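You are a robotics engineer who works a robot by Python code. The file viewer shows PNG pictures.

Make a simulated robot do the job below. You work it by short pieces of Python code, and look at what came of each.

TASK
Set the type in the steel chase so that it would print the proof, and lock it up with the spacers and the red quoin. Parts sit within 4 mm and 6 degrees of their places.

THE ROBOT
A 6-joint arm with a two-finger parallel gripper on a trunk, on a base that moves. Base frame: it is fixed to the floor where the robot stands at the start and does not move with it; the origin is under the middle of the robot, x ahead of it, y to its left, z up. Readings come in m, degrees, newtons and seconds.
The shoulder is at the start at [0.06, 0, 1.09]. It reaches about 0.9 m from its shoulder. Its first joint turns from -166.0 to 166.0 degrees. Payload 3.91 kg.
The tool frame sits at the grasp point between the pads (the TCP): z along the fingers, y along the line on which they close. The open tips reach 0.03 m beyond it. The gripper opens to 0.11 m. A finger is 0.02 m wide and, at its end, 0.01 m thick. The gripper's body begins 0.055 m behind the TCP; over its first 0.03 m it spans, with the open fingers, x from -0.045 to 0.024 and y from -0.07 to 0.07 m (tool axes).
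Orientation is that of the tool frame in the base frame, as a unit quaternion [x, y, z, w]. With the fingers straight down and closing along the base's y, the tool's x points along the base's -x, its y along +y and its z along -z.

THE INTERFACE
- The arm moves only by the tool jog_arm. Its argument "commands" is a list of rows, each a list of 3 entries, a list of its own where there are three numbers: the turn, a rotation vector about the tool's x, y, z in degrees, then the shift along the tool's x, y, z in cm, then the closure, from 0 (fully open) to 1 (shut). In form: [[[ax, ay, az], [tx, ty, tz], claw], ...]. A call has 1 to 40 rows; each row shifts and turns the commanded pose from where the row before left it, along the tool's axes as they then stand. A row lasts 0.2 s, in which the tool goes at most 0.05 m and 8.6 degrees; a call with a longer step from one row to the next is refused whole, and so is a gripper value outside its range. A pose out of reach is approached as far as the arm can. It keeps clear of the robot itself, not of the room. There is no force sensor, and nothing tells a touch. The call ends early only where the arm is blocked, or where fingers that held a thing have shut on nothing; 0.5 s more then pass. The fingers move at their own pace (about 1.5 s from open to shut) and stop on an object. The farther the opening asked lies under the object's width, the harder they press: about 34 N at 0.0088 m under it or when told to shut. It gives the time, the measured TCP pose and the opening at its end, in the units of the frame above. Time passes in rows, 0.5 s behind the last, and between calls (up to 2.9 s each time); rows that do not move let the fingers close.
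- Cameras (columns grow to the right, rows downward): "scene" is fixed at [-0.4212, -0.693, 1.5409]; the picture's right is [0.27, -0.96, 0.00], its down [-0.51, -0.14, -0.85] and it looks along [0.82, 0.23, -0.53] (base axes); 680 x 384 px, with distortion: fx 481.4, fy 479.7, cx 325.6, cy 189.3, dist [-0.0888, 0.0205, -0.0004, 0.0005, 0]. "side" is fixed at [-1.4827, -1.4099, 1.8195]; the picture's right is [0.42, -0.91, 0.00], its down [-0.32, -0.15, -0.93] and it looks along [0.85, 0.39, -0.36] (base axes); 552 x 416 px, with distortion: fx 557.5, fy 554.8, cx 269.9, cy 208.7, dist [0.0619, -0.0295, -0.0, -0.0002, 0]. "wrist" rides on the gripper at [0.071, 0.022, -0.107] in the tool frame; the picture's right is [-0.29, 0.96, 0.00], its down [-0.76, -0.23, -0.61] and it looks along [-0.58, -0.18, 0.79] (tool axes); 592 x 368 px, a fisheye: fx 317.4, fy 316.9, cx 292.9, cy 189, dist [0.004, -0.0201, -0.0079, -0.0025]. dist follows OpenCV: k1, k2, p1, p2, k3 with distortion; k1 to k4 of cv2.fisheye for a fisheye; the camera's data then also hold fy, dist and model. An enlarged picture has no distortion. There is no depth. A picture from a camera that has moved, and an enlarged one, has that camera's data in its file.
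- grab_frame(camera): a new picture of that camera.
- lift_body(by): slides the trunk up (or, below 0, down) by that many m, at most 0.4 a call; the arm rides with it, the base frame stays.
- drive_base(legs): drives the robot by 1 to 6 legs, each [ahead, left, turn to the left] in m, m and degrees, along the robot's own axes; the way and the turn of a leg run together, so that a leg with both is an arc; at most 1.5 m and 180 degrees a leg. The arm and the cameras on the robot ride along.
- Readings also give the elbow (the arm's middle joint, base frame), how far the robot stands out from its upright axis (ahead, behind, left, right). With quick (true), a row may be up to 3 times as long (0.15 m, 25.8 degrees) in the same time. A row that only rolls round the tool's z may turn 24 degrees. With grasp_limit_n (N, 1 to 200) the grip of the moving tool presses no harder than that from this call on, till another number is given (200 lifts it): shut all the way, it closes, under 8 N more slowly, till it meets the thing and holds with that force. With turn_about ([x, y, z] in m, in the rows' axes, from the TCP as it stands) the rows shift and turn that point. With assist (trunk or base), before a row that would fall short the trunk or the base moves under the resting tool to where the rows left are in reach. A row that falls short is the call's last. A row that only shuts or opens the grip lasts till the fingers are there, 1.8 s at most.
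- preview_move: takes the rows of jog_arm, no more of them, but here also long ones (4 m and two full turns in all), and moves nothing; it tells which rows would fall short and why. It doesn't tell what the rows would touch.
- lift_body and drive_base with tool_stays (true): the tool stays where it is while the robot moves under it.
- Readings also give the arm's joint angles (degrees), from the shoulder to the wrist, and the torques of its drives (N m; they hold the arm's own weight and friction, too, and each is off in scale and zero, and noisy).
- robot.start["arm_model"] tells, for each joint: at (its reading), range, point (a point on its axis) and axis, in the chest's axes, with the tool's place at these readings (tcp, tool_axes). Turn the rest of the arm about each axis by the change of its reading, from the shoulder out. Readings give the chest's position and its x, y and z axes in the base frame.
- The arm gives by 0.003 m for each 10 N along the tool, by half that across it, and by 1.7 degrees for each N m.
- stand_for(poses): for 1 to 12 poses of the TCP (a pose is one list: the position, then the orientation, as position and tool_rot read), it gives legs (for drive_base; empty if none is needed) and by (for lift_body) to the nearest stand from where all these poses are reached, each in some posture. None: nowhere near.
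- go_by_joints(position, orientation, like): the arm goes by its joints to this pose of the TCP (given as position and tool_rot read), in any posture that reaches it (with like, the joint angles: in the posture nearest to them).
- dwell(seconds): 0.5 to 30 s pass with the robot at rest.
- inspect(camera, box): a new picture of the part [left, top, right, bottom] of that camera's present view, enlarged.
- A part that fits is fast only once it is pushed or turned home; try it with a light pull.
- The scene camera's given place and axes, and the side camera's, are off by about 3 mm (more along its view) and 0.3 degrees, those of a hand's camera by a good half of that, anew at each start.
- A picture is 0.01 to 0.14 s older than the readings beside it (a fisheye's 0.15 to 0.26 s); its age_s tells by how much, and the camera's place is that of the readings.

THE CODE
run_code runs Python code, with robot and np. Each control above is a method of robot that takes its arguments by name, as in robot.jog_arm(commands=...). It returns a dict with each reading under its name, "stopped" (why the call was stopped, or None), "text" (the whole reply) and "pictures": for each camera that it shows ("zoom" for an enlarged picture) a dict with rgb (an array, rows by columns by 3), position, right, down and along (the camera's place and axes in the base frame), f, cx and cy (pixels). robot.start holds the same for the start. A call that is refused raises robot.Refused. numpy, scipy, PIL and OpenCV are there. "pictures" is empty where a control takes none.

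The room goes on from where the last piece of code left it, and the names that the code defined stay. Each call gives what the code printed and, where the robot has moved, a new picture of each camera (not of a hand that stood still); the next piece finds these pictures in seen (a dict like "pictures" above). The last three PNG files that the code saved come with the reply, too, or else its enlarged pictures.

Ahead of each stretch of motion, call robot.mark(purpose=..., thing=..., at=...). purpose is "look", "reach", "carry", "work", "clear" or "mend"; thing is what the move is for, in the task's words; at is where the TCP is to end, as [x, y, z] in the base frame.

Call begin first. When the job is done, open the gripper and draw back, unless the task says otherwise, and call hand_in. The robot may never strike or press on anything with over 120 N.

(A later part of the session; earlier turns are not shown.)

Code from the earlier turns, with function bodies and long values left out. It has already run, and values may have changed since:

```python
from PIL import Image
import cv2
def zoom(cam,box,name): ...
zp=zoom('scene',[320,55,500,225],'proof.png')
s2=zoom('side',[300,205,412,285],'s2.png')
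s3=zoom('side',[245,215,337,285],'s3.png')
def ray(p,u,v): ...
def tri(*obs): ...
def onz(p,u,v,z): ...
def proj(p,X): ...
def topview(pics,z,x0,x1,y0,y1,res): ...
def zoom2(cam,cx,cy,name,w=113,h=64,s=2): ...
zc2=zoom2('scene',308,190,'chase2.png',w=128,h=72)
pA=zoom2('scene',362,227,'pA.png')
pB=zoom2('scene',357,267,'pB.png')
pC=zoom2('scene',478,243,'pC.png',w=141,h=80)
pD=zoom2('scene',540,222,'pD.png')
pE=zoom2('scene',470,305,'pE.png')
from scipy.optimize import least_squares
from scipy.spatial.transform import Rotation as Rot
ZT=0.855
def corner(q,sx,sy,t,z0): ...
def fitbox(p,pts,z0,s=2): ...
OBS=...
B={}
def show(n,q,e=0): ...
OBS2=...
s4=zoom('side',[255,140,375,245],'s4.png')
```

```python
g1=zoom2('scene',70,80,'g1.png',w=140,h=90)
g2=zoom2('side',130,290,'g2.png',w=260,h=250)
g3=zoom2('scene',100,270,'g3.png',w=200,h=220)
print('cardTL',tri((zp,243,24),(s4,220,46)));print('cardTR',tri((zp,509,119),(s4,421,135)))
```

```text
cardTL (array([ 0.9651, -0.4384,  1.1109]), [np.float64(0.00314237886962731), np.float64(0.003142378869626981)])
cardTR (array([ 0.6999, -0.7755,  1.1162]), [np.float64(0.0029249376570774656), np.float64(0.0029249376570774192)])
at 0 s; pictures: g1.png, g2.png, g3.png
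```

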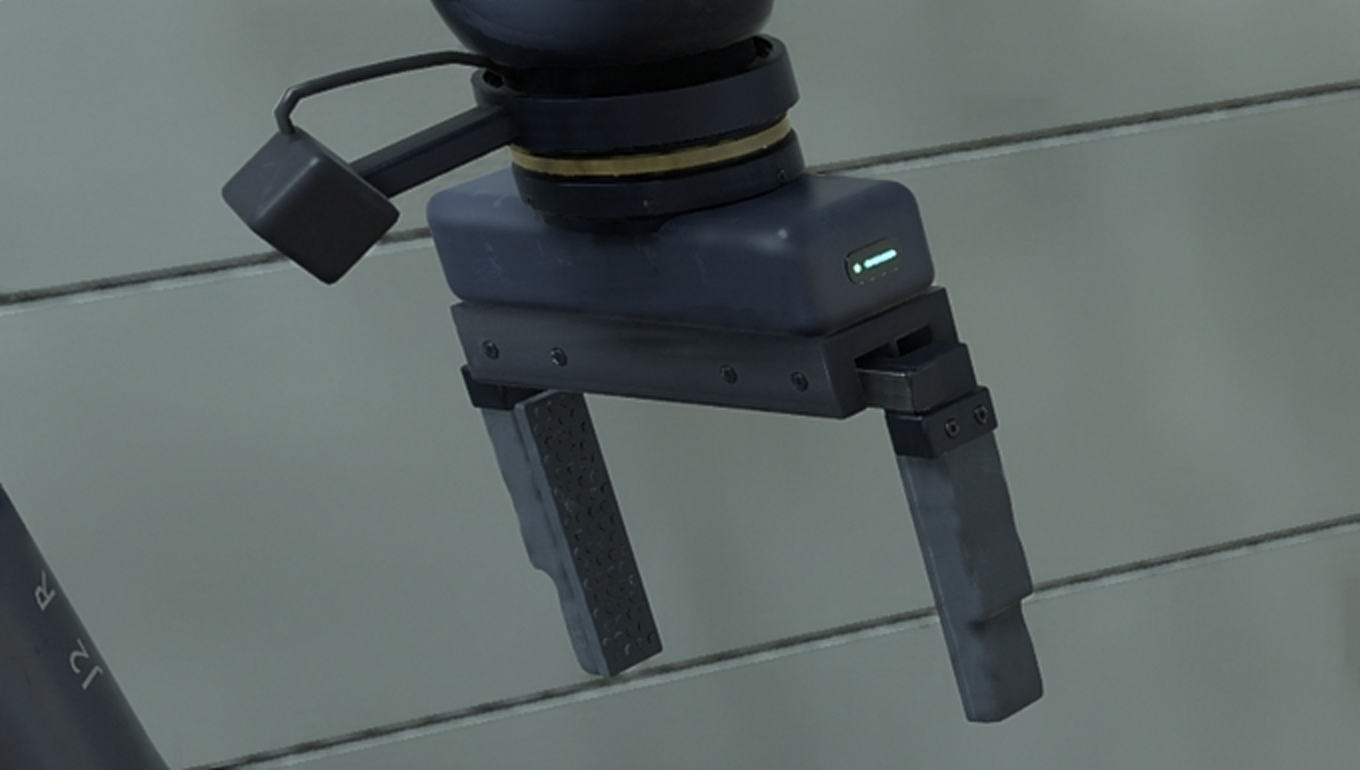

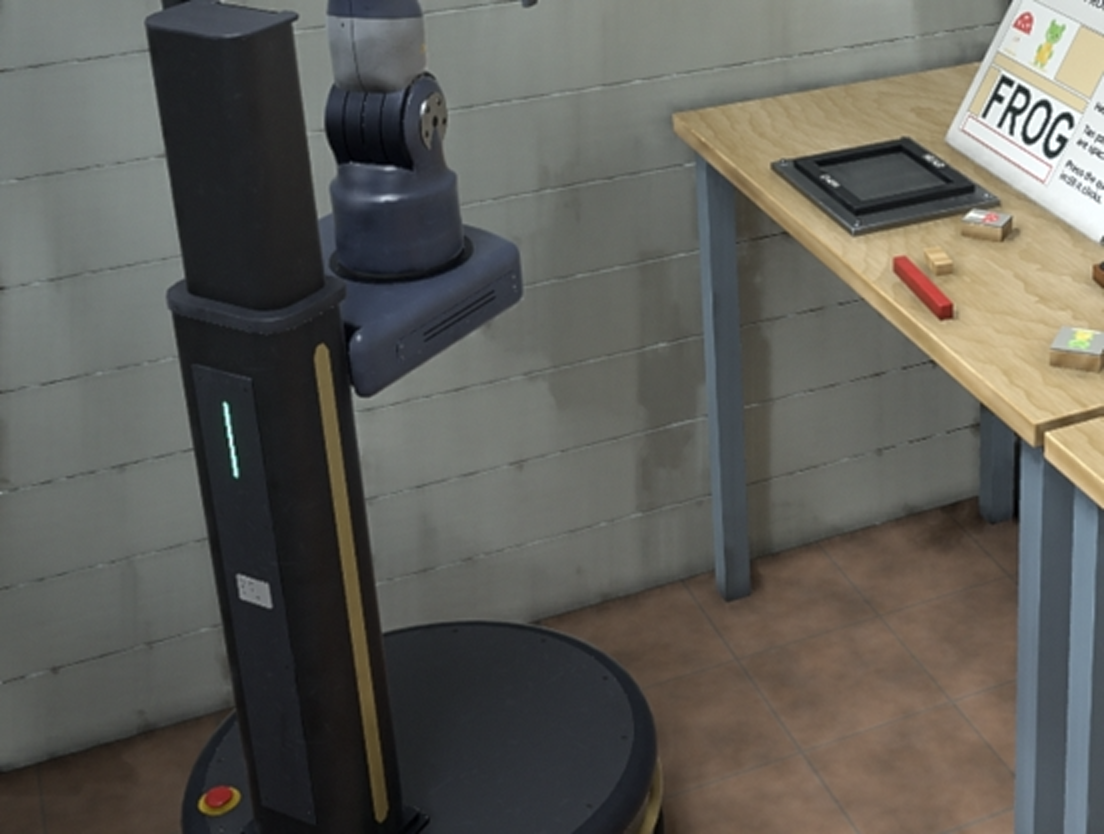

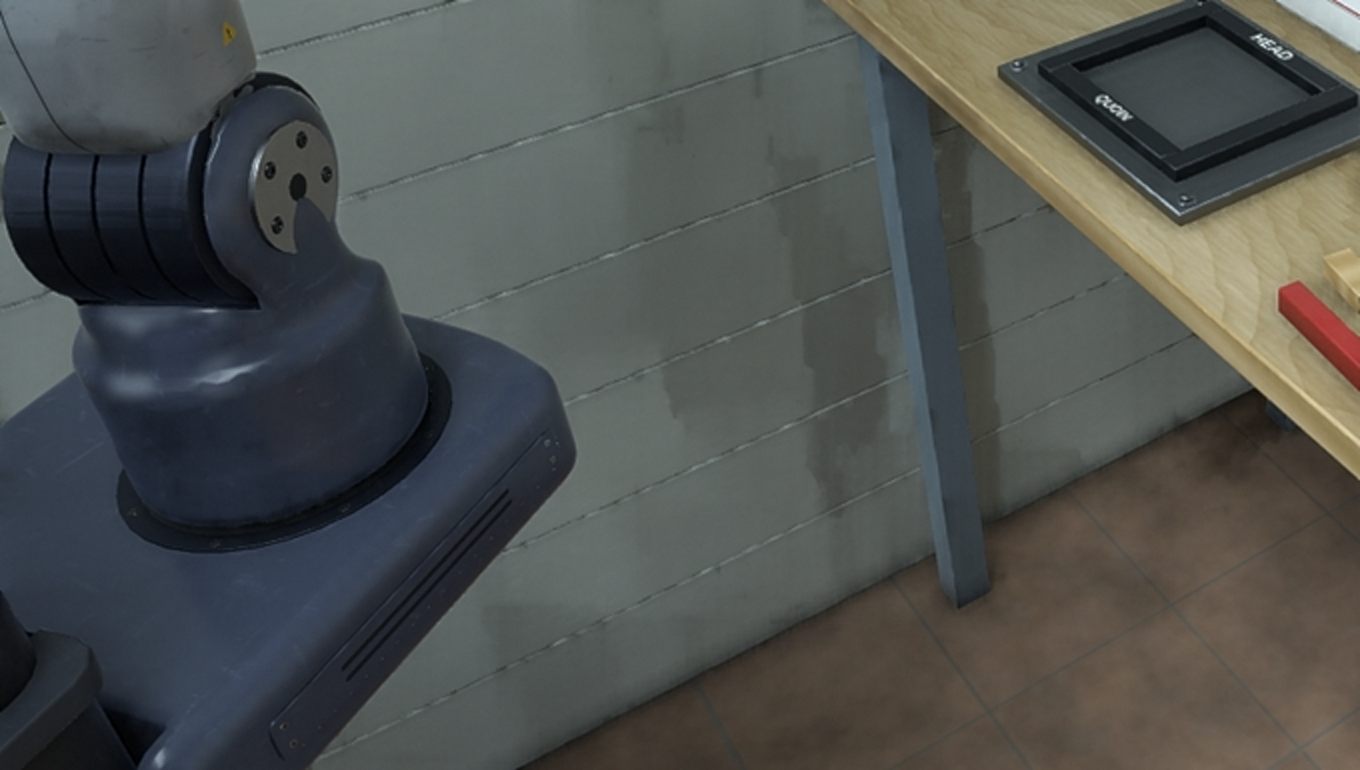

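```python
A0=np.radians(-37.05);C0=np.array([0.631,-0.349])
HV=np.array([np.cos(A0),np.sin(A0)]);RV=np.array([np.sin(A0),-np.cos(A0)])
def rh(X): 
    d=np.asarray(X)[:2]-C0;return np.r_[d@RV,d@HV,np.asarray(X)[2:3]]
def xy(r,h): return C0+r*RV+h*HV
for n in B: print(n,rh(B[n][:2]))
print('shelf front corner bottom',tri((g2,523/2,297/2),(g3,576/2,462/2)))
print('shelf front corner top',tri((g2,515/2,248/2),(g3,548/2,378/2)))
o,d=ray(g2,365/2,396/2);print('shelf rear bottom',o+d*(-0.125-o[1])/d[1])
print('table corner L',rh(onz(g2,673/2,113/2,ZT)),'corner R',rh(onz(g2,1035/2,425/2,ZT)))
print('leg L',rh(tri((g2,727/2,600/2),(g3,958/2,609/2))[0]))
print('table back edge',rh(onz(pD,335/2,0,ZT)),rh(onz(pD,1359/2,492/2,ZT)))
for X in [[0.9651,-0.4384,1.1109],[0.6999,-0.7755,1.1162],[0.577,-0.6874,0.855],[0.8237,-0.3558,0.86]]: print('card',rh(X))
# wall corner (vertical line)
def vline(o1,o2):
    a,b=ray(*o1);c,d=ray(*o2)
    t=np.linalg.solve(np.c_[b[:2],-d[:2]],c[:2]-a[:2]);return a[:2]+t[0]*b[:2]
print('room corner',rh(vline((zp,175,60),(s4,190,100))))
def Rdown(ya):
    # ya: heading (deg) of the tool's y axis
    a=np.radians(ya);y=np.array([np.cos(a),np.sin(a),0]);z=np.array([0,0,-1.]);return np.c_[np.cross(y,z),y,z]
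def quat(R): return Rot.from_matrix(R).as_quat().tolist()
poses=[[*B[n][:2],z]+quat(Rdown(53)) for n in ['O','long','frog'] for z in (0.888,0.96)]+[[*xy(r,h),z]+quat(Rdown(-37)) for r,h in [(-.06,.04),(.07,-.06)] for z in (0.9,0.96)]
print(robot.stand_for(poses=[[float(v) for v in p] for p in poses]))
w1=zoom2('side',380,260,'w1.png',w=260,h=200)
```

```text
mush [0.2051 0.0463]
small [ 0.2657 -0.057 ]
quoin [ 0.3271 -0.111 ]
square [0.3737 0.1869]
R [0.4117 0.1056]
F [0.4949 0.1854]
G [0.5091 0.1042]
O [0.3969 0.3767]
P [0.4483 0.2722]
long [0.5361 0.3334]
frog [ 0.5544 -0.0319]
plate [ 0.002  -0.0017]
outer [ 0.     -0.0003]
inner [-0. -0.]
shelf front corner bottom (array([ 0.1357, -0.1195,  0.8601]), [np.float64(0.00039494708180952534), np.float64(0.0003949470818096604)])
shelf front corner top (array([ 0.1402, -0.1118,  0.9203]), [np.float64(0.0008162138079604198), np.float64(0.0008162138079604329)])
shelf rear bottom [-0.1461 -0.125   0.8671]
table corner L [-0.4229 -0.1415  0.855 ] corner R [ 0.6587 -0.1485  0.855 ]
leg L [-0.3271 -0.1298  0.0338]
table back edge [0.3412 0.4421 0.855 ] [0.5843 0.4422 0.855 ]
card [-0.1299  0.3205  1.1109]
card [0.2989 0.312  1.1162]
card [0.3026 0.1608 0.855 ]
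card [-0.1107  0.1579  0.86  ]
room corner [-0.4783  0.4853]
{'stopped': None, 'text': 'legs: [[0.375, -0.45, 0.0]]\nby: -0.2', 'legs': [[0.375, -0.45, 0.0]], 'by': -0.2, 'pictures': {}}
at 0 s; pictures: scene, wrist, side, w1.png
```

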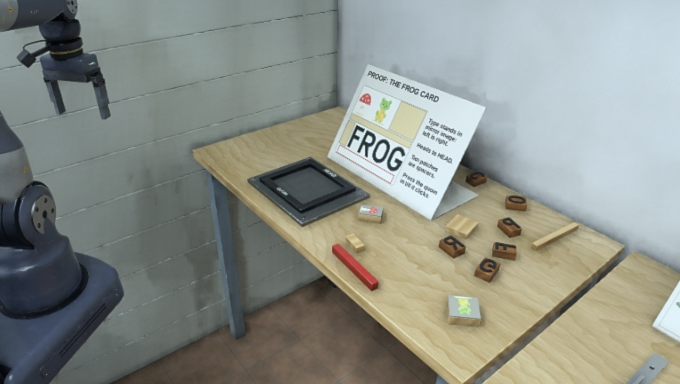

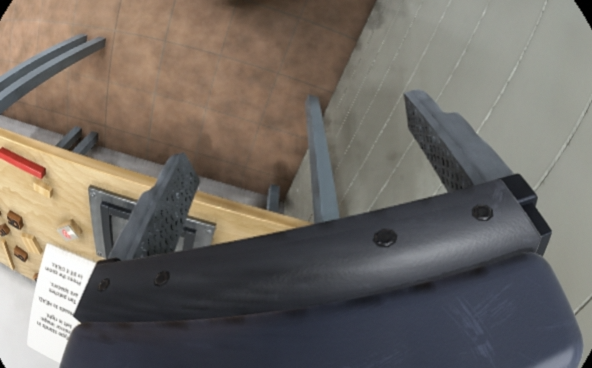

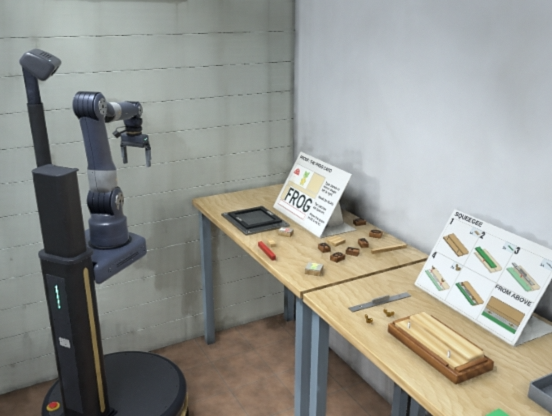

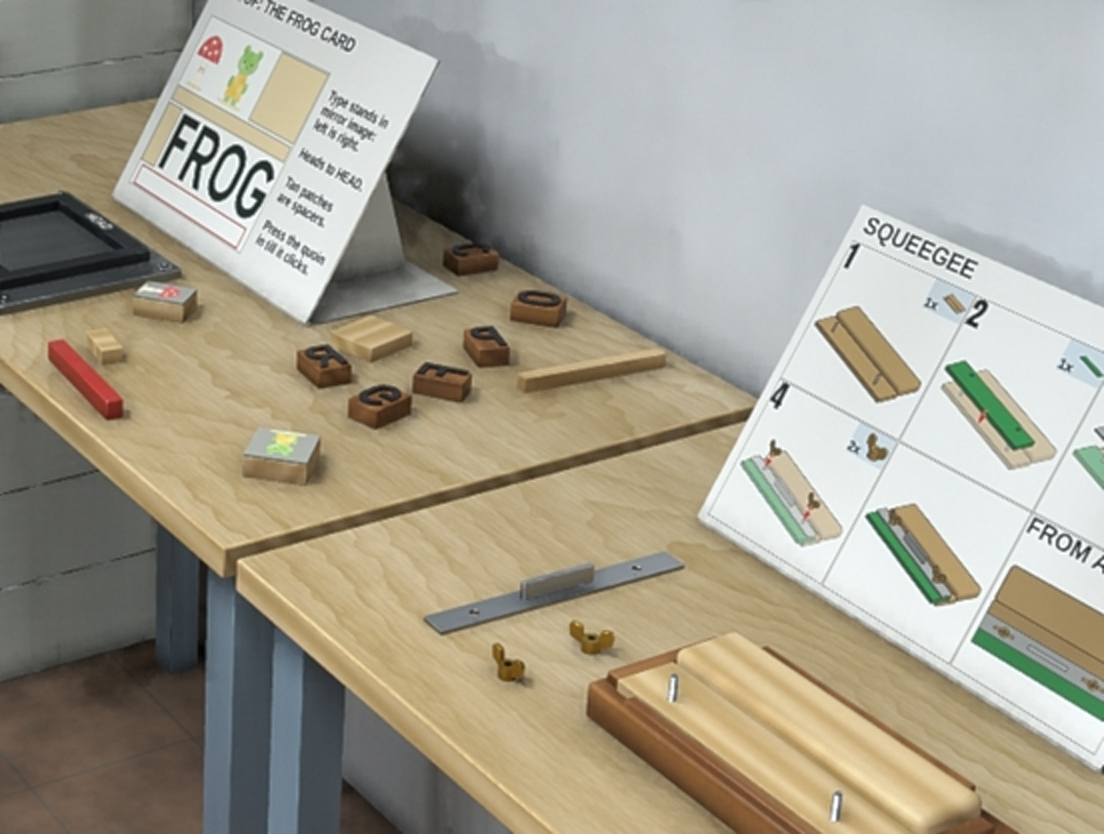

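```python
import pickle
start_pics=robot.start['pictures']
def st(r):
    print({k:r[k] for k in ['stopped','clock','position','tool_rot','gripper_width','joint angles','joint torques','robot x, y, heading','chest position'] if k in r})
tgt=xy(0.335,-0.43);th=np.radians(-37.05)
c,s=np.cos(-th/2),np.sin(-th/2)
al=np.array([[c,-s],[s,c]])@tgt/(np.sin(th/2)/(th/2))
print(tgt,al,rh(al))
robot.mark(purpose='reach',thing='mushroom picture block',at=[*map(float,xy(0.265,0.005)),1.174])
last=robot.drive_base(legs=[[float(al[0]),float(al[1]),-37.05]]);st(last)
print(rh(last['robot x, y, heading'][:2]))
```

```text
[ 0.086  -0.3573] [ 0.1985 -0.317 ] [ 0.235  -0.3645]
{'stopped': None, 'clock': 2.5, 'position': [0.4075, -0.5075, 1.175], 'tool_rot': [0.32, 0.947, 0.0, 0.0], 'gripper_width': 0.1099, 'joint angles': [-13.7, -0.1, 0.0, 97.9, 0.0, 82.2, 13.7], 'joint torques': [0.4, -6.38, 0.28, -6.78, -0.08, 0.03, 0.08], 'robot x, y, heading': [0.0864, -0.3525, -37.1], 'chest position': [0.0871, -0.352, 1.0898]}
[ 0.3309 -0.4325]
at 2 s; pictures: scene, wrist, side
```

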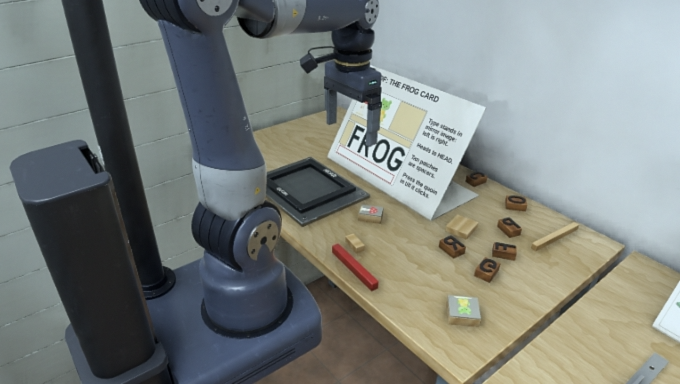

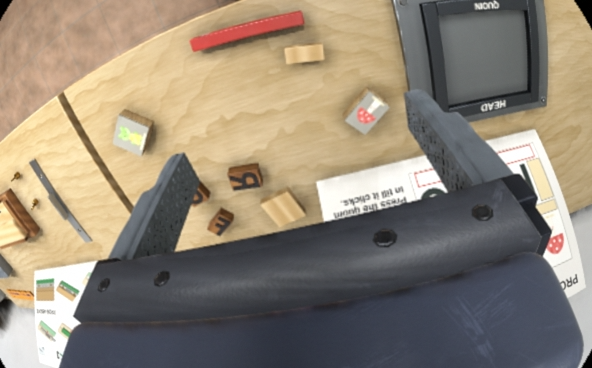

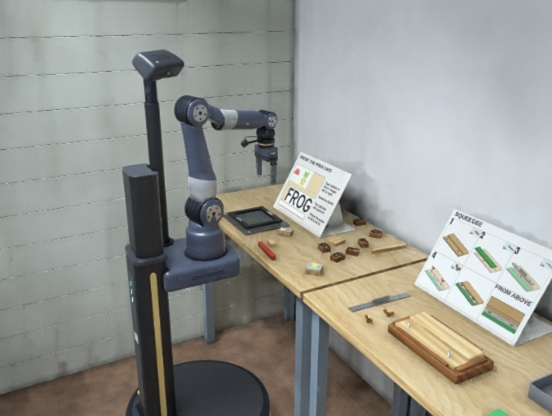

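```python
def zw(box,name,s=2,cam='wrist'):
    r=robot.inspect(camera=cam,box=[int(b) for b in box]);p=r['pictures']['zoom']
    p['tcp']=np.array(last['position']);p['q']=np.array(last['tool_rot']);p['gw']=last['gripper_width']
    if name: Image.fromarray(cv2.resize(p['rgb'],None,fx=s,fy=s,interpolation=cv2.INTER_CUBIC)).save(name)
    return p
wa=zw([385,0,560,125],'wa.png');wb=zw([180,0,400,140],'wb.png');wc=zw([100,100,320,240],'wc.png')
for p in (wa,wb,wc,seen['wrist']):print({k:v for k,v in p.items() if k!='rgb'})
```

```text
{'position': array([ 0.3641, -0.4472,  1.2797]), 'right': array([ 0.8123,  0.5832, -0.0007]), 'down': array([ 0.4635, -0.6449,  0.6077]), 'along': array([ 0.354 , -0.494 , -0.7942]), 'f': 494.6, 'cx': -150.0, 'cy': 610.8, 'age_s': 0.216, 'tcp': array([ 0.4075, -0.5075,  1.175 ]), 'q': array([0.32 , 0.947, 0.   , 0.   ]), 'gw': 0.1099}
{'position': array([ 0.3641, -0.4472,  1.2797]), 'right': array([ 0.8123,  0.5832, -0.0007]), 'down': array([ 0.4635, -0.6449,  0.6077]), 'along': array([ 0.354 , -0.494 , -0.7942]), 'f': 710.5, 'cx': 304.6, 'cy': 606.5, 'age_s': 0.216, 'tcp': array([ 0.4075, -0.5075,  1.175 ]), 'q': array([0.32 , 0.947, 0.   , 0.   ]), 'gw': 0.1099}
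{'position': array([ 0.3641, -0.4472,  1.2797]), 'right': array([ 0.8123,  0.5832, -0.0007]), 'down': array([ 0.4635, -0.6449,  0.6077]), 'along': array([ 0.354 , -0.494 , -0.7942]), 'f': 731.2, 'cx': 527.4, 'cy': 349.4, 'age_s': 0.216, 'tcp': array([ 0.4075, -0.5075,  1.175 ]), 'q': array([0.32 , 0.947, 0.   , 0.   ]), 'gw': 0.1099}
{'position': array([ 0.3641, -0.4472,  1.2797]), 'right': array([ 0.8123,  0.5832, -0.0007]), 'down': array([ 0.4635, -0.6449,  0.6077]), 'along': array([ 0.354 , -0.494 , -0.7942]), 'f': 317.4, 'cx': 292.9, 'cy': 189.0, 'fy': 316.9, 'dist': array([ 0.004 , -0.0201, -0.0079, -0.0025]), 'model': 'fisheye', 'age_s': 0.216}
at 2 s; pictures: wa.png, wb.png, wc.png
```

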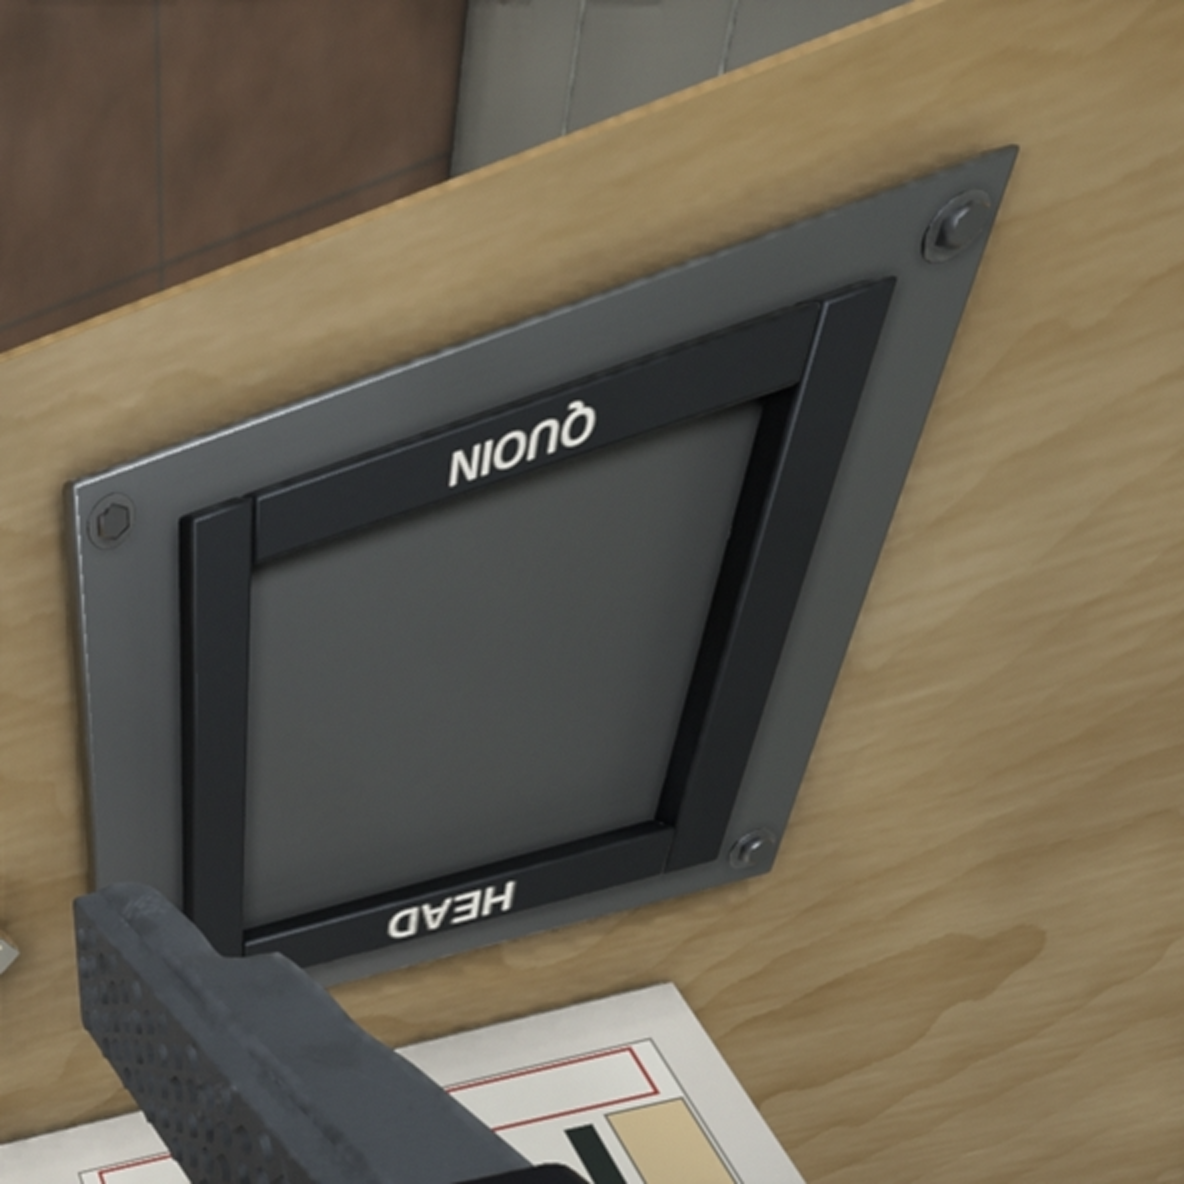

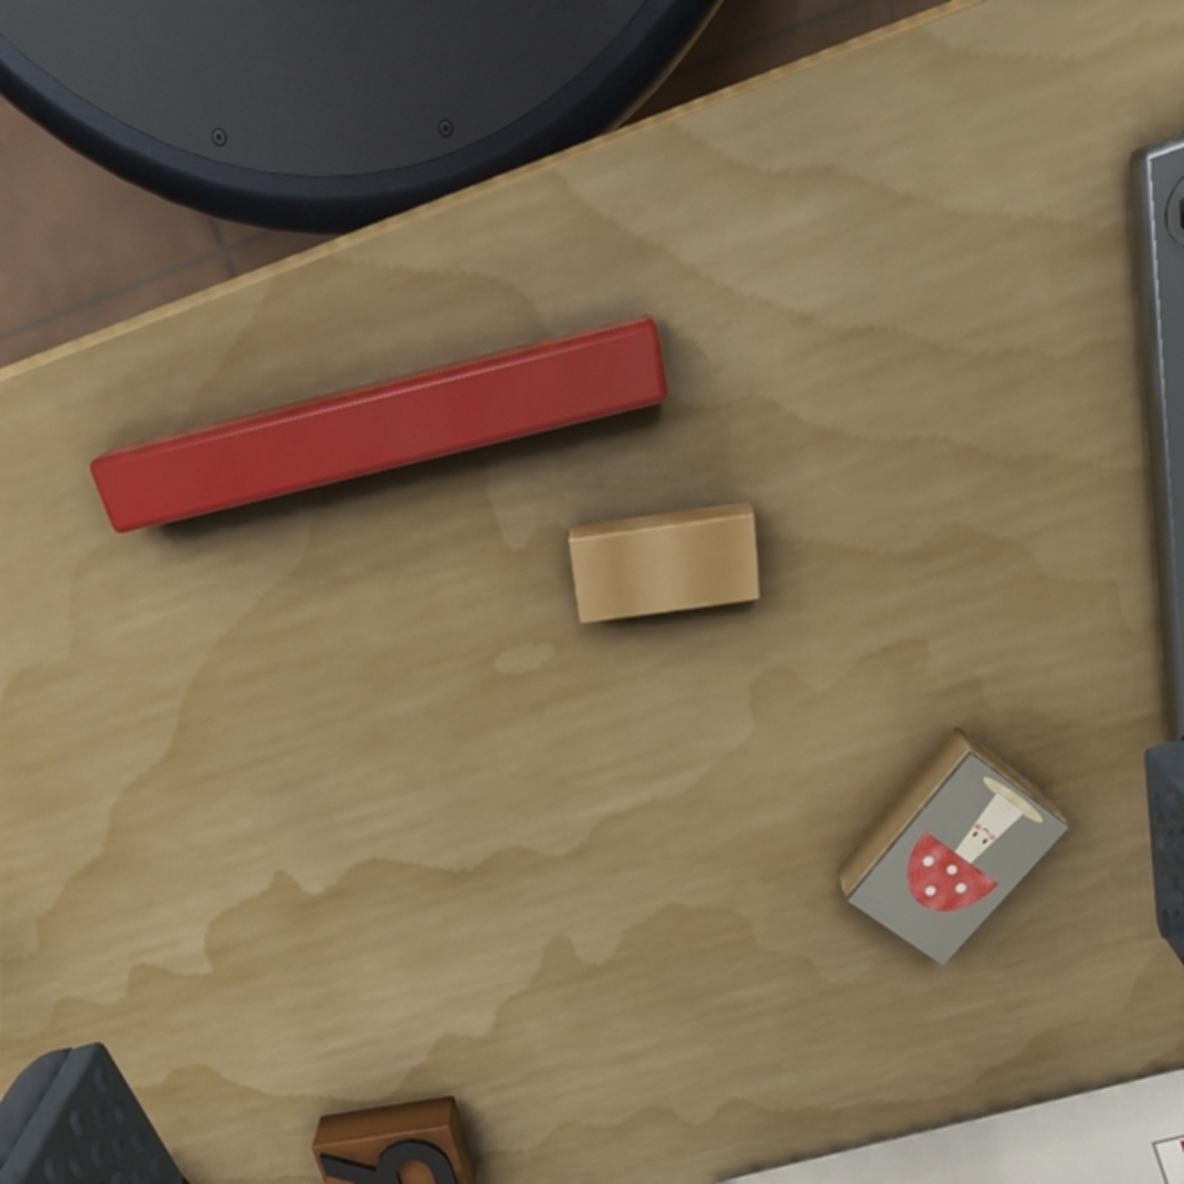

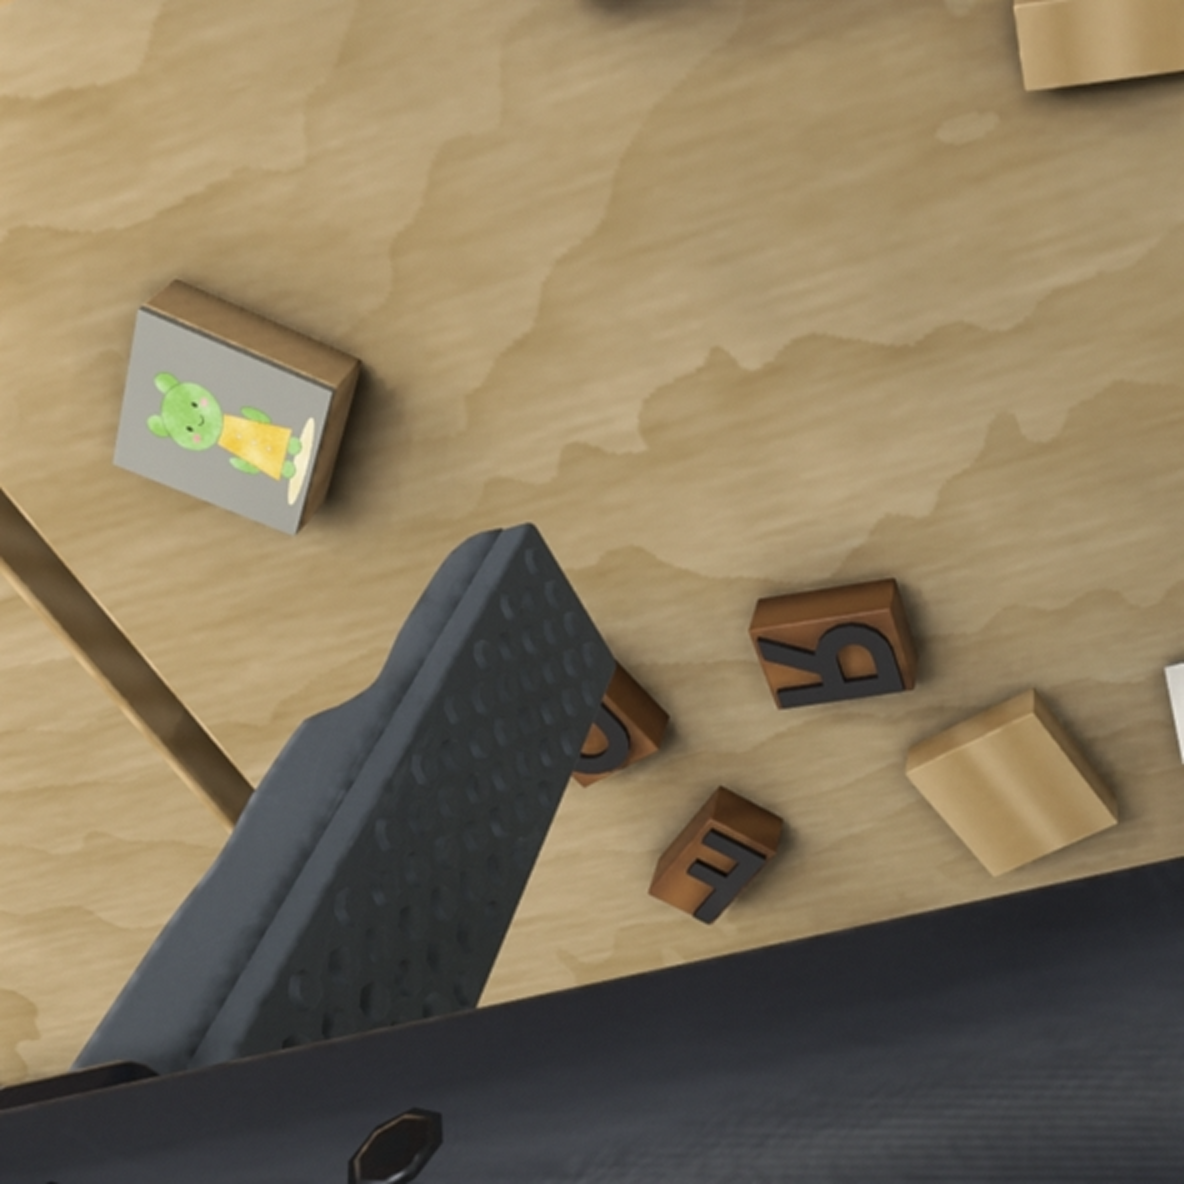

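```python
def px(u,v,s=2): return (np.array([u,v],float)+.5)/s-.5
def camRT(p): 
    R=np.c_[p['right'],p['down'],p['along']];U,_,Vt=np.linalg.svd(R);return U@Vt,np.array(p['position'],float)
# nominal wrist mount from the readings
def mount(p,tcp,q):
    R,t=camRT(p);Rt=Rot.from_quat(q).as_matrix();return Rt.T@R,Rt.T@(t-tcp)
m0=mount(start_pics['wrist'],np.array(robot.start['position']),robot.start['tool_rot']);m1=mount(wa,wa['tcp'],wa['q'])
print(m0,m1,sep='\n')
WOBS=[(wa,'plate',[(1,-1,1,74,483),(-1,-1,1,1019,145),(-1,1,1,771,871)]),
(wa,'outer',[(1,-1,1,193,518),(-1,-1,1,896,277),(-1,1,1,717,858),(1,-1,0,180,516)]),
(wa,'inner',[(1,-1,1,253,567),(-1,-1,1,801,383),(-1,1,1,677,827),(1,1,1,243,947),(-1,1,0,656,819)]),
(wb,'mush',[(1,-1,1,971,753),(-1,-1,1,1068,827),(-1,1,1,943,965),(1,1,1,847,901),(1,-1,0,958,729)]),
(wb,'small',[(-1,1,1,754,511),(1,1,1,760,598),(1,-1,1,580,623),(-1,-1,1,570,539)]),
(wb,'quoin',[(-1,-1,1,657,318),(-1,1,1,668,402),(1,1,1,116,534),(1,-1,1,89,462)]),
(wc,'frog',[(1,1,1,140,308),(1,-1,1,333,391),(-1,-1,1,297,533),(-1,1,1,113,463),(1,1,0,177,279),(1,-1,0,361,360)]),
(wc,'R',[(-1,-1,1,750,630),(-1,1,1,889,609),(-1,-1,0,758,599),(-1,1,0,894,578)]),
(wc,'square',[(1,-1,1,907,771),(-1,-1,1,1032,714),(-1,1,1,1117,822),(1,1,1,996,876),(-1,-1,0,1033,689)])]
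ALL={**OBS,**OBS2}
for p,n,pts in WOBS:
    ps,sp=ALL[n]
    for c in pts:
        for d in sp:
            if c[:3]==d[:3]:
                X,e=tri((p,*px(*c[3:])),(ps,*px(*d[3:])))
                z0=ZT+(B['plate'][5] if n in OBS2 else 0)
                print(n,c[:3],(X-corner(B[n],*c[:3],z0))*1e3,'%.1f'%(e[0]*1e3))
for p,X,uv in [(wc,[.01,-.055,.03],(532,521)),(wc,[-.01,-.055,.03],(616,663)),(wa,[.01,.055,.03],(73,898)),(wa,[-.01,.055,.03],(83,1026))]:
    print(proj(p,p['tcp']+Rot.from_quat(p['q']).apply(X)),px(*uv))
for X,uv in [([.01,.055,.03],(612,677)),([-.01,.055,.03],(663,651))]:
    print(proj(g1,np.array(robot.start['position'])+Rot.from_quat(robot.start['tool_rot']).apply(X)),px(*uv),g1['f'])
```

```text
(array([[-0.2892, -0.7612, -0.5805],
       [ 0.9573, -0.2284, -0.1774],
       [ 0.0024, -0.607 ,  0.7947]]), array([ 0.0705,  0.0229, -0.1077]))
(array([[-0.2921, -0.7597, -0.581 ],
       [ 0.9564, -0.2316, -0.178 ],
       [ 0.0007, -0.6077,  0.7942]]), array([ 0.0711,  0.0216, -0.1047]))
plate (1, -1, 1) [ 9.2651  8.4715 -7.3398] 4.9
plate (-1, -1, 1) [ 8.6063  8.5995 -3.4325] 4.9
plate (-1, 1, 1) [ 23.0056  12.36   -13.2491] 4.7
outer (1, -1, 1) [ 7.0928  7.6229 -5.0464] 5.0
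outer (-1, -1, 1) [ 6.6458  7.504  -2.5938] 4.8
outer (-1, 1, 1) [ 17.3086  10.2728 -10.55  ] 4.6
outer (1, -1, 0) [ 7.4623  7.9439 -5.7998] 5.0
inner (1, -1, 1) [ 9.0071  7.7709 -7.0647] 4.0
inner (-1, -1, 1) [ 8.0814  8.2392 -3.3169] 5.5
inner (-1, 1, 1) [ 18.6617  11.3066 -11.1862] 4.9
inner (1, 1, 1) [ 15.8814   6.3947 -11.082 ] 3.2
inner (-1, 1, 0) [ 19.7089  11.7919 -12.0719] 4.9
mush (1, -1, 1) [ 13.0116   6.2409 -11.265 ] 3.7
mush (-1, -1, 1) [ 14.521    5.8331 -12.0323] 3.6
mush (-1, 1, 1) [ 14.4198   4.6913 -11.7343] 3.2
mush (1, 1, 1) [ 12.8125   4.7128 -10.881 ] 3.3
mush (1, -1, 0) [ 13.897    6.2708 -11.9646] 3.5
small (-1, 1, 1) [ 9.1352  6.5623 -9.0485] 4.4
small (1, 1, 1) [10.1956  5.9499 -9.7824] 4.0
small (1, -1, 1) [ 8.411   5.1699 -8.5569] 3.8
small (-1, -1, 1) [ 8.2252  5.7877 -8.9281] 4.1
quoin (-1, -1, 1) [ 8.3634  7.3312 -8.5364] 4.8
quoin (-1, 1, 1) [ 9.339   6.1183 -9.0684] 3.9
quoin (1, 1, 1) [ 6.2453  4.4794 -7.9058] 3.8
quoin (1, -1, 1) [ 5.6079  5.1549 -7.8652] 4.4
frog (1, 1, 1) [ 4.8519  2.4021 -7.7572] 3.5
frog (1, -1, 1) [ 5.9572  2.0961 -8.3357] 3.3
frog (-1, -1, 1) [ 6.0354  1.5378 -8.6472] 3.4
frog (-1, 1, 1) [ 4.5234  1.5591 -7.3871] 3.1
frog (1, 1, 0) [ 4.8442  2.3079 -7.9257] 3.4
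R (-1, -1, 1) [  9.5545   1.3766 -10.0938] 2.7
R (-1, 1, 1) [10.1768  1.8491 -9.7736] 2.6
R (-1, -1, 0) [ 9.1905  1.3999 -9.6745] 2.9
R (-1, 1, 0) [ 10.2241   1.6669 -10.2393] 2.7
square (1, -1, 1) [ 11.6915   1.0511 -10.5951] 2.8
square (-1, -1, 1) [ 12.1648   1.1559 -10.6204] 2.1
square (-1, 1, 1) [ 14.1229   0.4209 -11.4328] 2.1
square (1, 1, 1) [ 13.872   -0.4093 -11.3131] 2.0
square (-1, -1, 0) [ 12.258    1.2903 -10.8656] 2.2
[268.1958 266.432 ] [265.75 260.25]
[311.6191 338.4135] [307.75 331.25]
[ 30.6316 454.3453] [ 36.25 448.75]
[ 35.963  517.3418] [ 41.25 512.75]
[292.7406 334.5022] [305.75 338.25] 1911.5
[320.0175 320.5469] [331.25 325.25] 1911.5
at 2 s; pictures: none, as the robot has not moved
```

```python
Rm0=Rot.from_matrix([m0[0],m1[0]]).mean().as_matrix();tm0=np.array([0.071,0.022,-0.107])
h1=zw([300,50,413,150],'h1.png',cam='scene')
h2=zw([220,125,312,195],'h2.png',cam='side')
h3=zw([210,185,302,255],'h3.png',cam='side')
```

```text
at 2 s; pictures: h1.png, h2.png, h3.png
```

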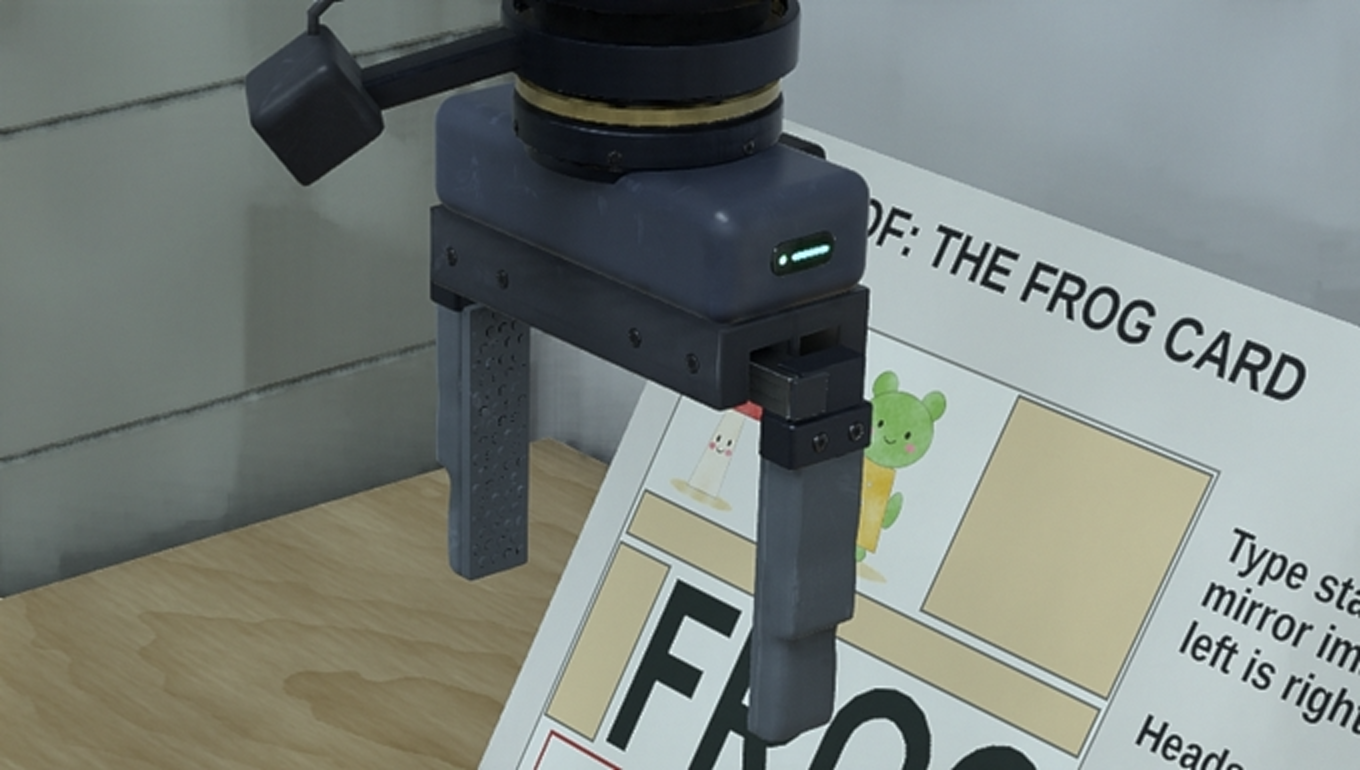

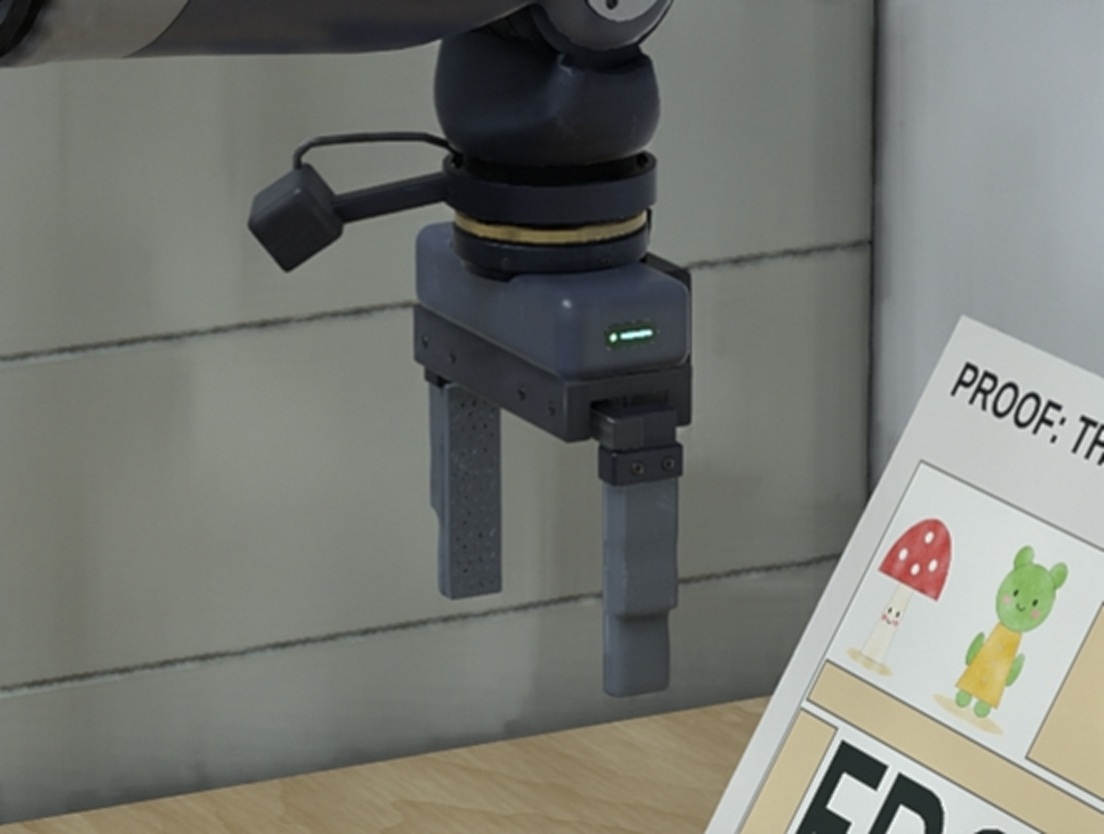

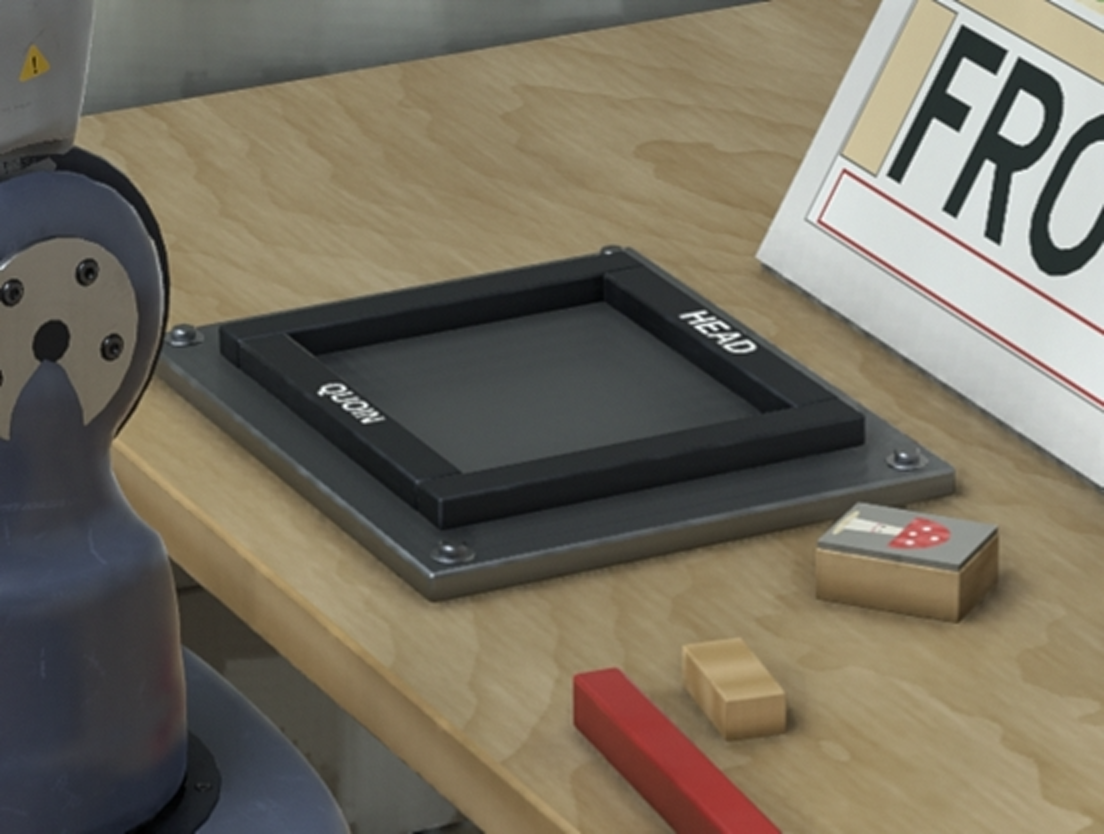

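```python
P={'ZT':np.array([0.85]),'scene':np.zeros(6),'side':np.zeros(6),'mount':np.zeros(6),'fing':np.array([0.01,0.03])}
for n in B:P[n]=B[n].copy()
POSE={}
def addpose(k,r):
    POSE[k]=(Rot.from_quat(r['tool_rot']).as_matrix(),np.array(r['position']),r['gripper_width']);P['pose_'+k]=np.zeros(6)
addpose('0',robot.start);addpose('1',last)
def rv(v): return cv2.Rodrigues(np.asarray(v,float))[0]
def toolpose(P,k):
    R,t,_=POSE[k];e=P['pose_'+k];return rv(e[:3])@R,t+e[3:]
def mountP(P): e=P['mount'];return Rm0@rv(e[:3]),tm0+Rm0@e[3:]
FIX={c:camRT(start_pics[c]) for c in ('scene','side')}
def campose(P,cam,k=None):
    if cam=='wrist':
        R,t=toolpose(P,k);Rm,tm=mountP(P);return R@Rm,t+R@tm
    R,t=FIX[cam];e=P[cam];return R@rv(e[:3]),t+R@e[3:]
def z0of(P,n): return P['ZT'][0]+(P['plate'][5] if n in('outer','inner') else 0)
def prj(p,R,t,X):
    Y=(np.asarray(X)-t)@R;return np.stack([p['cx']+p['f']*Y[...,0]/Y[...,2],p['cy']+p['f']*Y[...,1]/Y[...,2]],-1)
DATA=[]  # (picture, cam, pose key, name, pts, scale)
for n,(p,pts) in ALL.items():DATA.append((p,'scene',None,n,pts,2))
for p,n,pts in WOBS:DATA.append((p,'wrist','1',n,pts,2))
DATA+=[(wc,'wrist','1','fing',[(1,-1,0,532,521),(-1,-1,0,616,663)],2),(wa,'wrist','1','fing',[(1,1,0,73,898),(-1,1,0,83,1026)],2),
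(g1,'scene','0','fing',[(1,1,0,612,677),(-1,1,0,663,651)],2),(h1,'scene','1','fing',[(1,1,0,471,580),(-1,1,0,527,562)],2),(h2,'side','1','fing',[(1,1,0,452,599),(-1,1,0,502,592)],2),
(h3,'side',None,'plate',[(1,-1,1,433,575),(1,-1,0,433,602),(1,1,1,956,469),(1,1,0,956,493),(-1,1,1,627,246)],2),
(h3,'side',None,'outer',[(1,-1,1,441,497),(1,-1,0,441,529),(1,1,1,864,414),(-1,-1,1,219,325)],2),
(h3,'side',None,'inner',[(1,-1,1,463,472),(-1,1,1,605,273),(-1,-1,1,286,334),(-1,1,0,605,301)],2),
(h3,'side',None,'mush',[(1,-1,0,816,598),(1,1,0,958,622),(-1,1,1,998,526),(-1,-1,1,858,504)],2),
(s3,'side',None,'frog',[(-1,1,0,447,363),(1,-1,1,379,282)],1),(s2,'side',None,'G',[(-1,1,0,181,296)],1),(s2,'side',None,'long',[(-1,-1,0,358,252)],1)]
def corners(q,S,z0):
    x,y,a,w,l,h=q;S=np.asarray(S,float)
    return np.c_[x+np.sin(a)*S[:,0]*w/2+np.cos(a)*S[:,1]*l/2,y-np.cos(a)*S[:,0]*w/2+np.sin(a)*S[:,1]*l/2,z0+S[:,2]*h]
def dres(P,d):
    p,cam,k,n,pts,s=d;A=np.array(pts,float);R,t=campose(P,cam,k)
    if n=='fing':
        Rt,tt=toolpose(P,k);X=np.c_[A[:,0]*P['fing'][0],A[:,1]*POSE[k][2]/2,np.full(len(A),P['fing'][1])]@Rt.T+tt
    else: X=corners(P[n],A[:,:3],z0of(P,n))
    dep=((X-t)@R)[:,2:3]
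    sig=np.sqrt((1.0/s)**2+(0.00015*p['f']/dep)**2)*(2 if n=='quoin' else 1)
    return ((prj(p,R,t,X)-((A[:,3:]+.5)/s-.5))/sig).ravel()
d2r=np.pi/180
def resid(P):
    r=[dres(P,d) for d in DATA]
    sg=np.array([.3*d2r]*3+[.003,.003,.005])
    r+=[P['scene']/sg,P['side']/sg,P['mount']/(sg*.6),(P['fing']-[.01,.03])/[.001,.0004],[(P['inner'][5]-P['outer'][5])/.0001]]
    for k in POSE:r.append(P['pose_'+k]/np.array([.1*d2r]*3+[.0007]*3))
    return np.concatenate(r)
def BA(verbose=True):
    keys=list(P);sz=np.cumsum([0]+[len(P[k]) for k in keys])
    un=lambda x:{k:x[sz[i]:sz[i+1]] for i,k in enumerate(keys)}
    r=least_squares(lambda x:resid(un(x)),np.concatenate([P[k] for k in keys]),loss='soft_l1',f_scale=2,x_scale='jac',max_nfev=30)
    P.update({k:v.copy() for k,v in un(r.x).items()});sd=un(np.sqrt(np.diag(np.linalg.pinv(r.jac.T@r.jac))))
    if verbose:
        print('rms',np.sqrt(np.mean(r.fun**2)),'max',np.abs(r.fun).max())
        for k in keys:
            if k in B: show(k,P[k])
            else: print(k,P[k]*1e3,'+-',np.round(sd[k]*1e3,2))
BA()
```

```text
rms 0.882902601974657 max 3.7863310808754687
ZT [850.73] +- [1.]
scene [ 0.9388 -3.2607 -0.4987 -2.2934 -1.3231  1.3772] +- [0.7  1.11 0.83 1.28 0.92 1.42]
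side [-2.001  -3.2156 -1.7015 -0.2994 -1.7835  2.0912] +- [0.74 1.04 1.06 2.39 1.81 3.78]
mount [-1.4423  0.8331 -0.7981 -0.8495 -0.3375  4.7453] +- [1.75 1.62 1.33 0.3  0.38 0.4 ]
fing [ 9.5867 29.9761] +- [0.1  0.39]
mush    x 0.5534 y -0.5327 head -88.2  w 39.2 l 55.1 h 22.3  err 0.00
small   x 0.4330 y -0.5191 head 43.5  w 21.4 l 49.4 h 15.0  err 0.00
quoin   x 0.3525 y -0.5358 head -42.0  w 148.8 l 16.9 h 19.6  err 0.00
square  x 0.5644 y -0.7537 head -23.1  w 55.1 l 61.5 h 14.7  err 0.00
R       x 0.4757 y -0.7351 head 46.4  w 34.3 l 49.2 h 19.3  err 0.00
F       x 0.4893 y -0.8503 head 88.8  w 28.6 l 49.3 h 19.0  err 0.00
G       x 0.4154 y -0.8127 head 156.8  w 35.3 l 48.9 h 19.3  err 0.00
O       x 0.7028 y -0.8870 head 91.3  w 36.5 l 49.4 h 19.6  err 0.00
P       x 0.5875 y -0.8653 head 34.4  w 31.2 l 49.1 h 19.1  err 0.00
long    x 0.5835 y -0.9730 head 46.6  w 158.7 l 13.6 h 15.1  err 0.00
frog    x 0.2787 y -0.7669 head -172.4  w 57.1 l 55.0 h 22.4  err 0.00
plate   x 0.6369 y -0.3401 head -36.9  w 267.2 l 217.9 h 10.8  err 0.00
outer   x 0.6380 y -0.3396 head -36.9  w 199.3 l 178.1 h 12.3  err 0.00
inner   x 0.6382 y -0.3398 head -37.0  w 161.2 l 140.2 h 12.2  err 0.00
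pose_0 [-0.1129  0.012   0.023   0.1257 -0.2089 -0.22  ] +- [1.74 1.74 1.74 0.65 0.66 0.58]
pose_1 [-1.0586  0.0809  0.4802 -0.2113  0.0337  0.0993] +- [1.55 1.52 1.41 0.66 0.62 0.57]
at 2 s; pictures: none, as the robot has not moved
```

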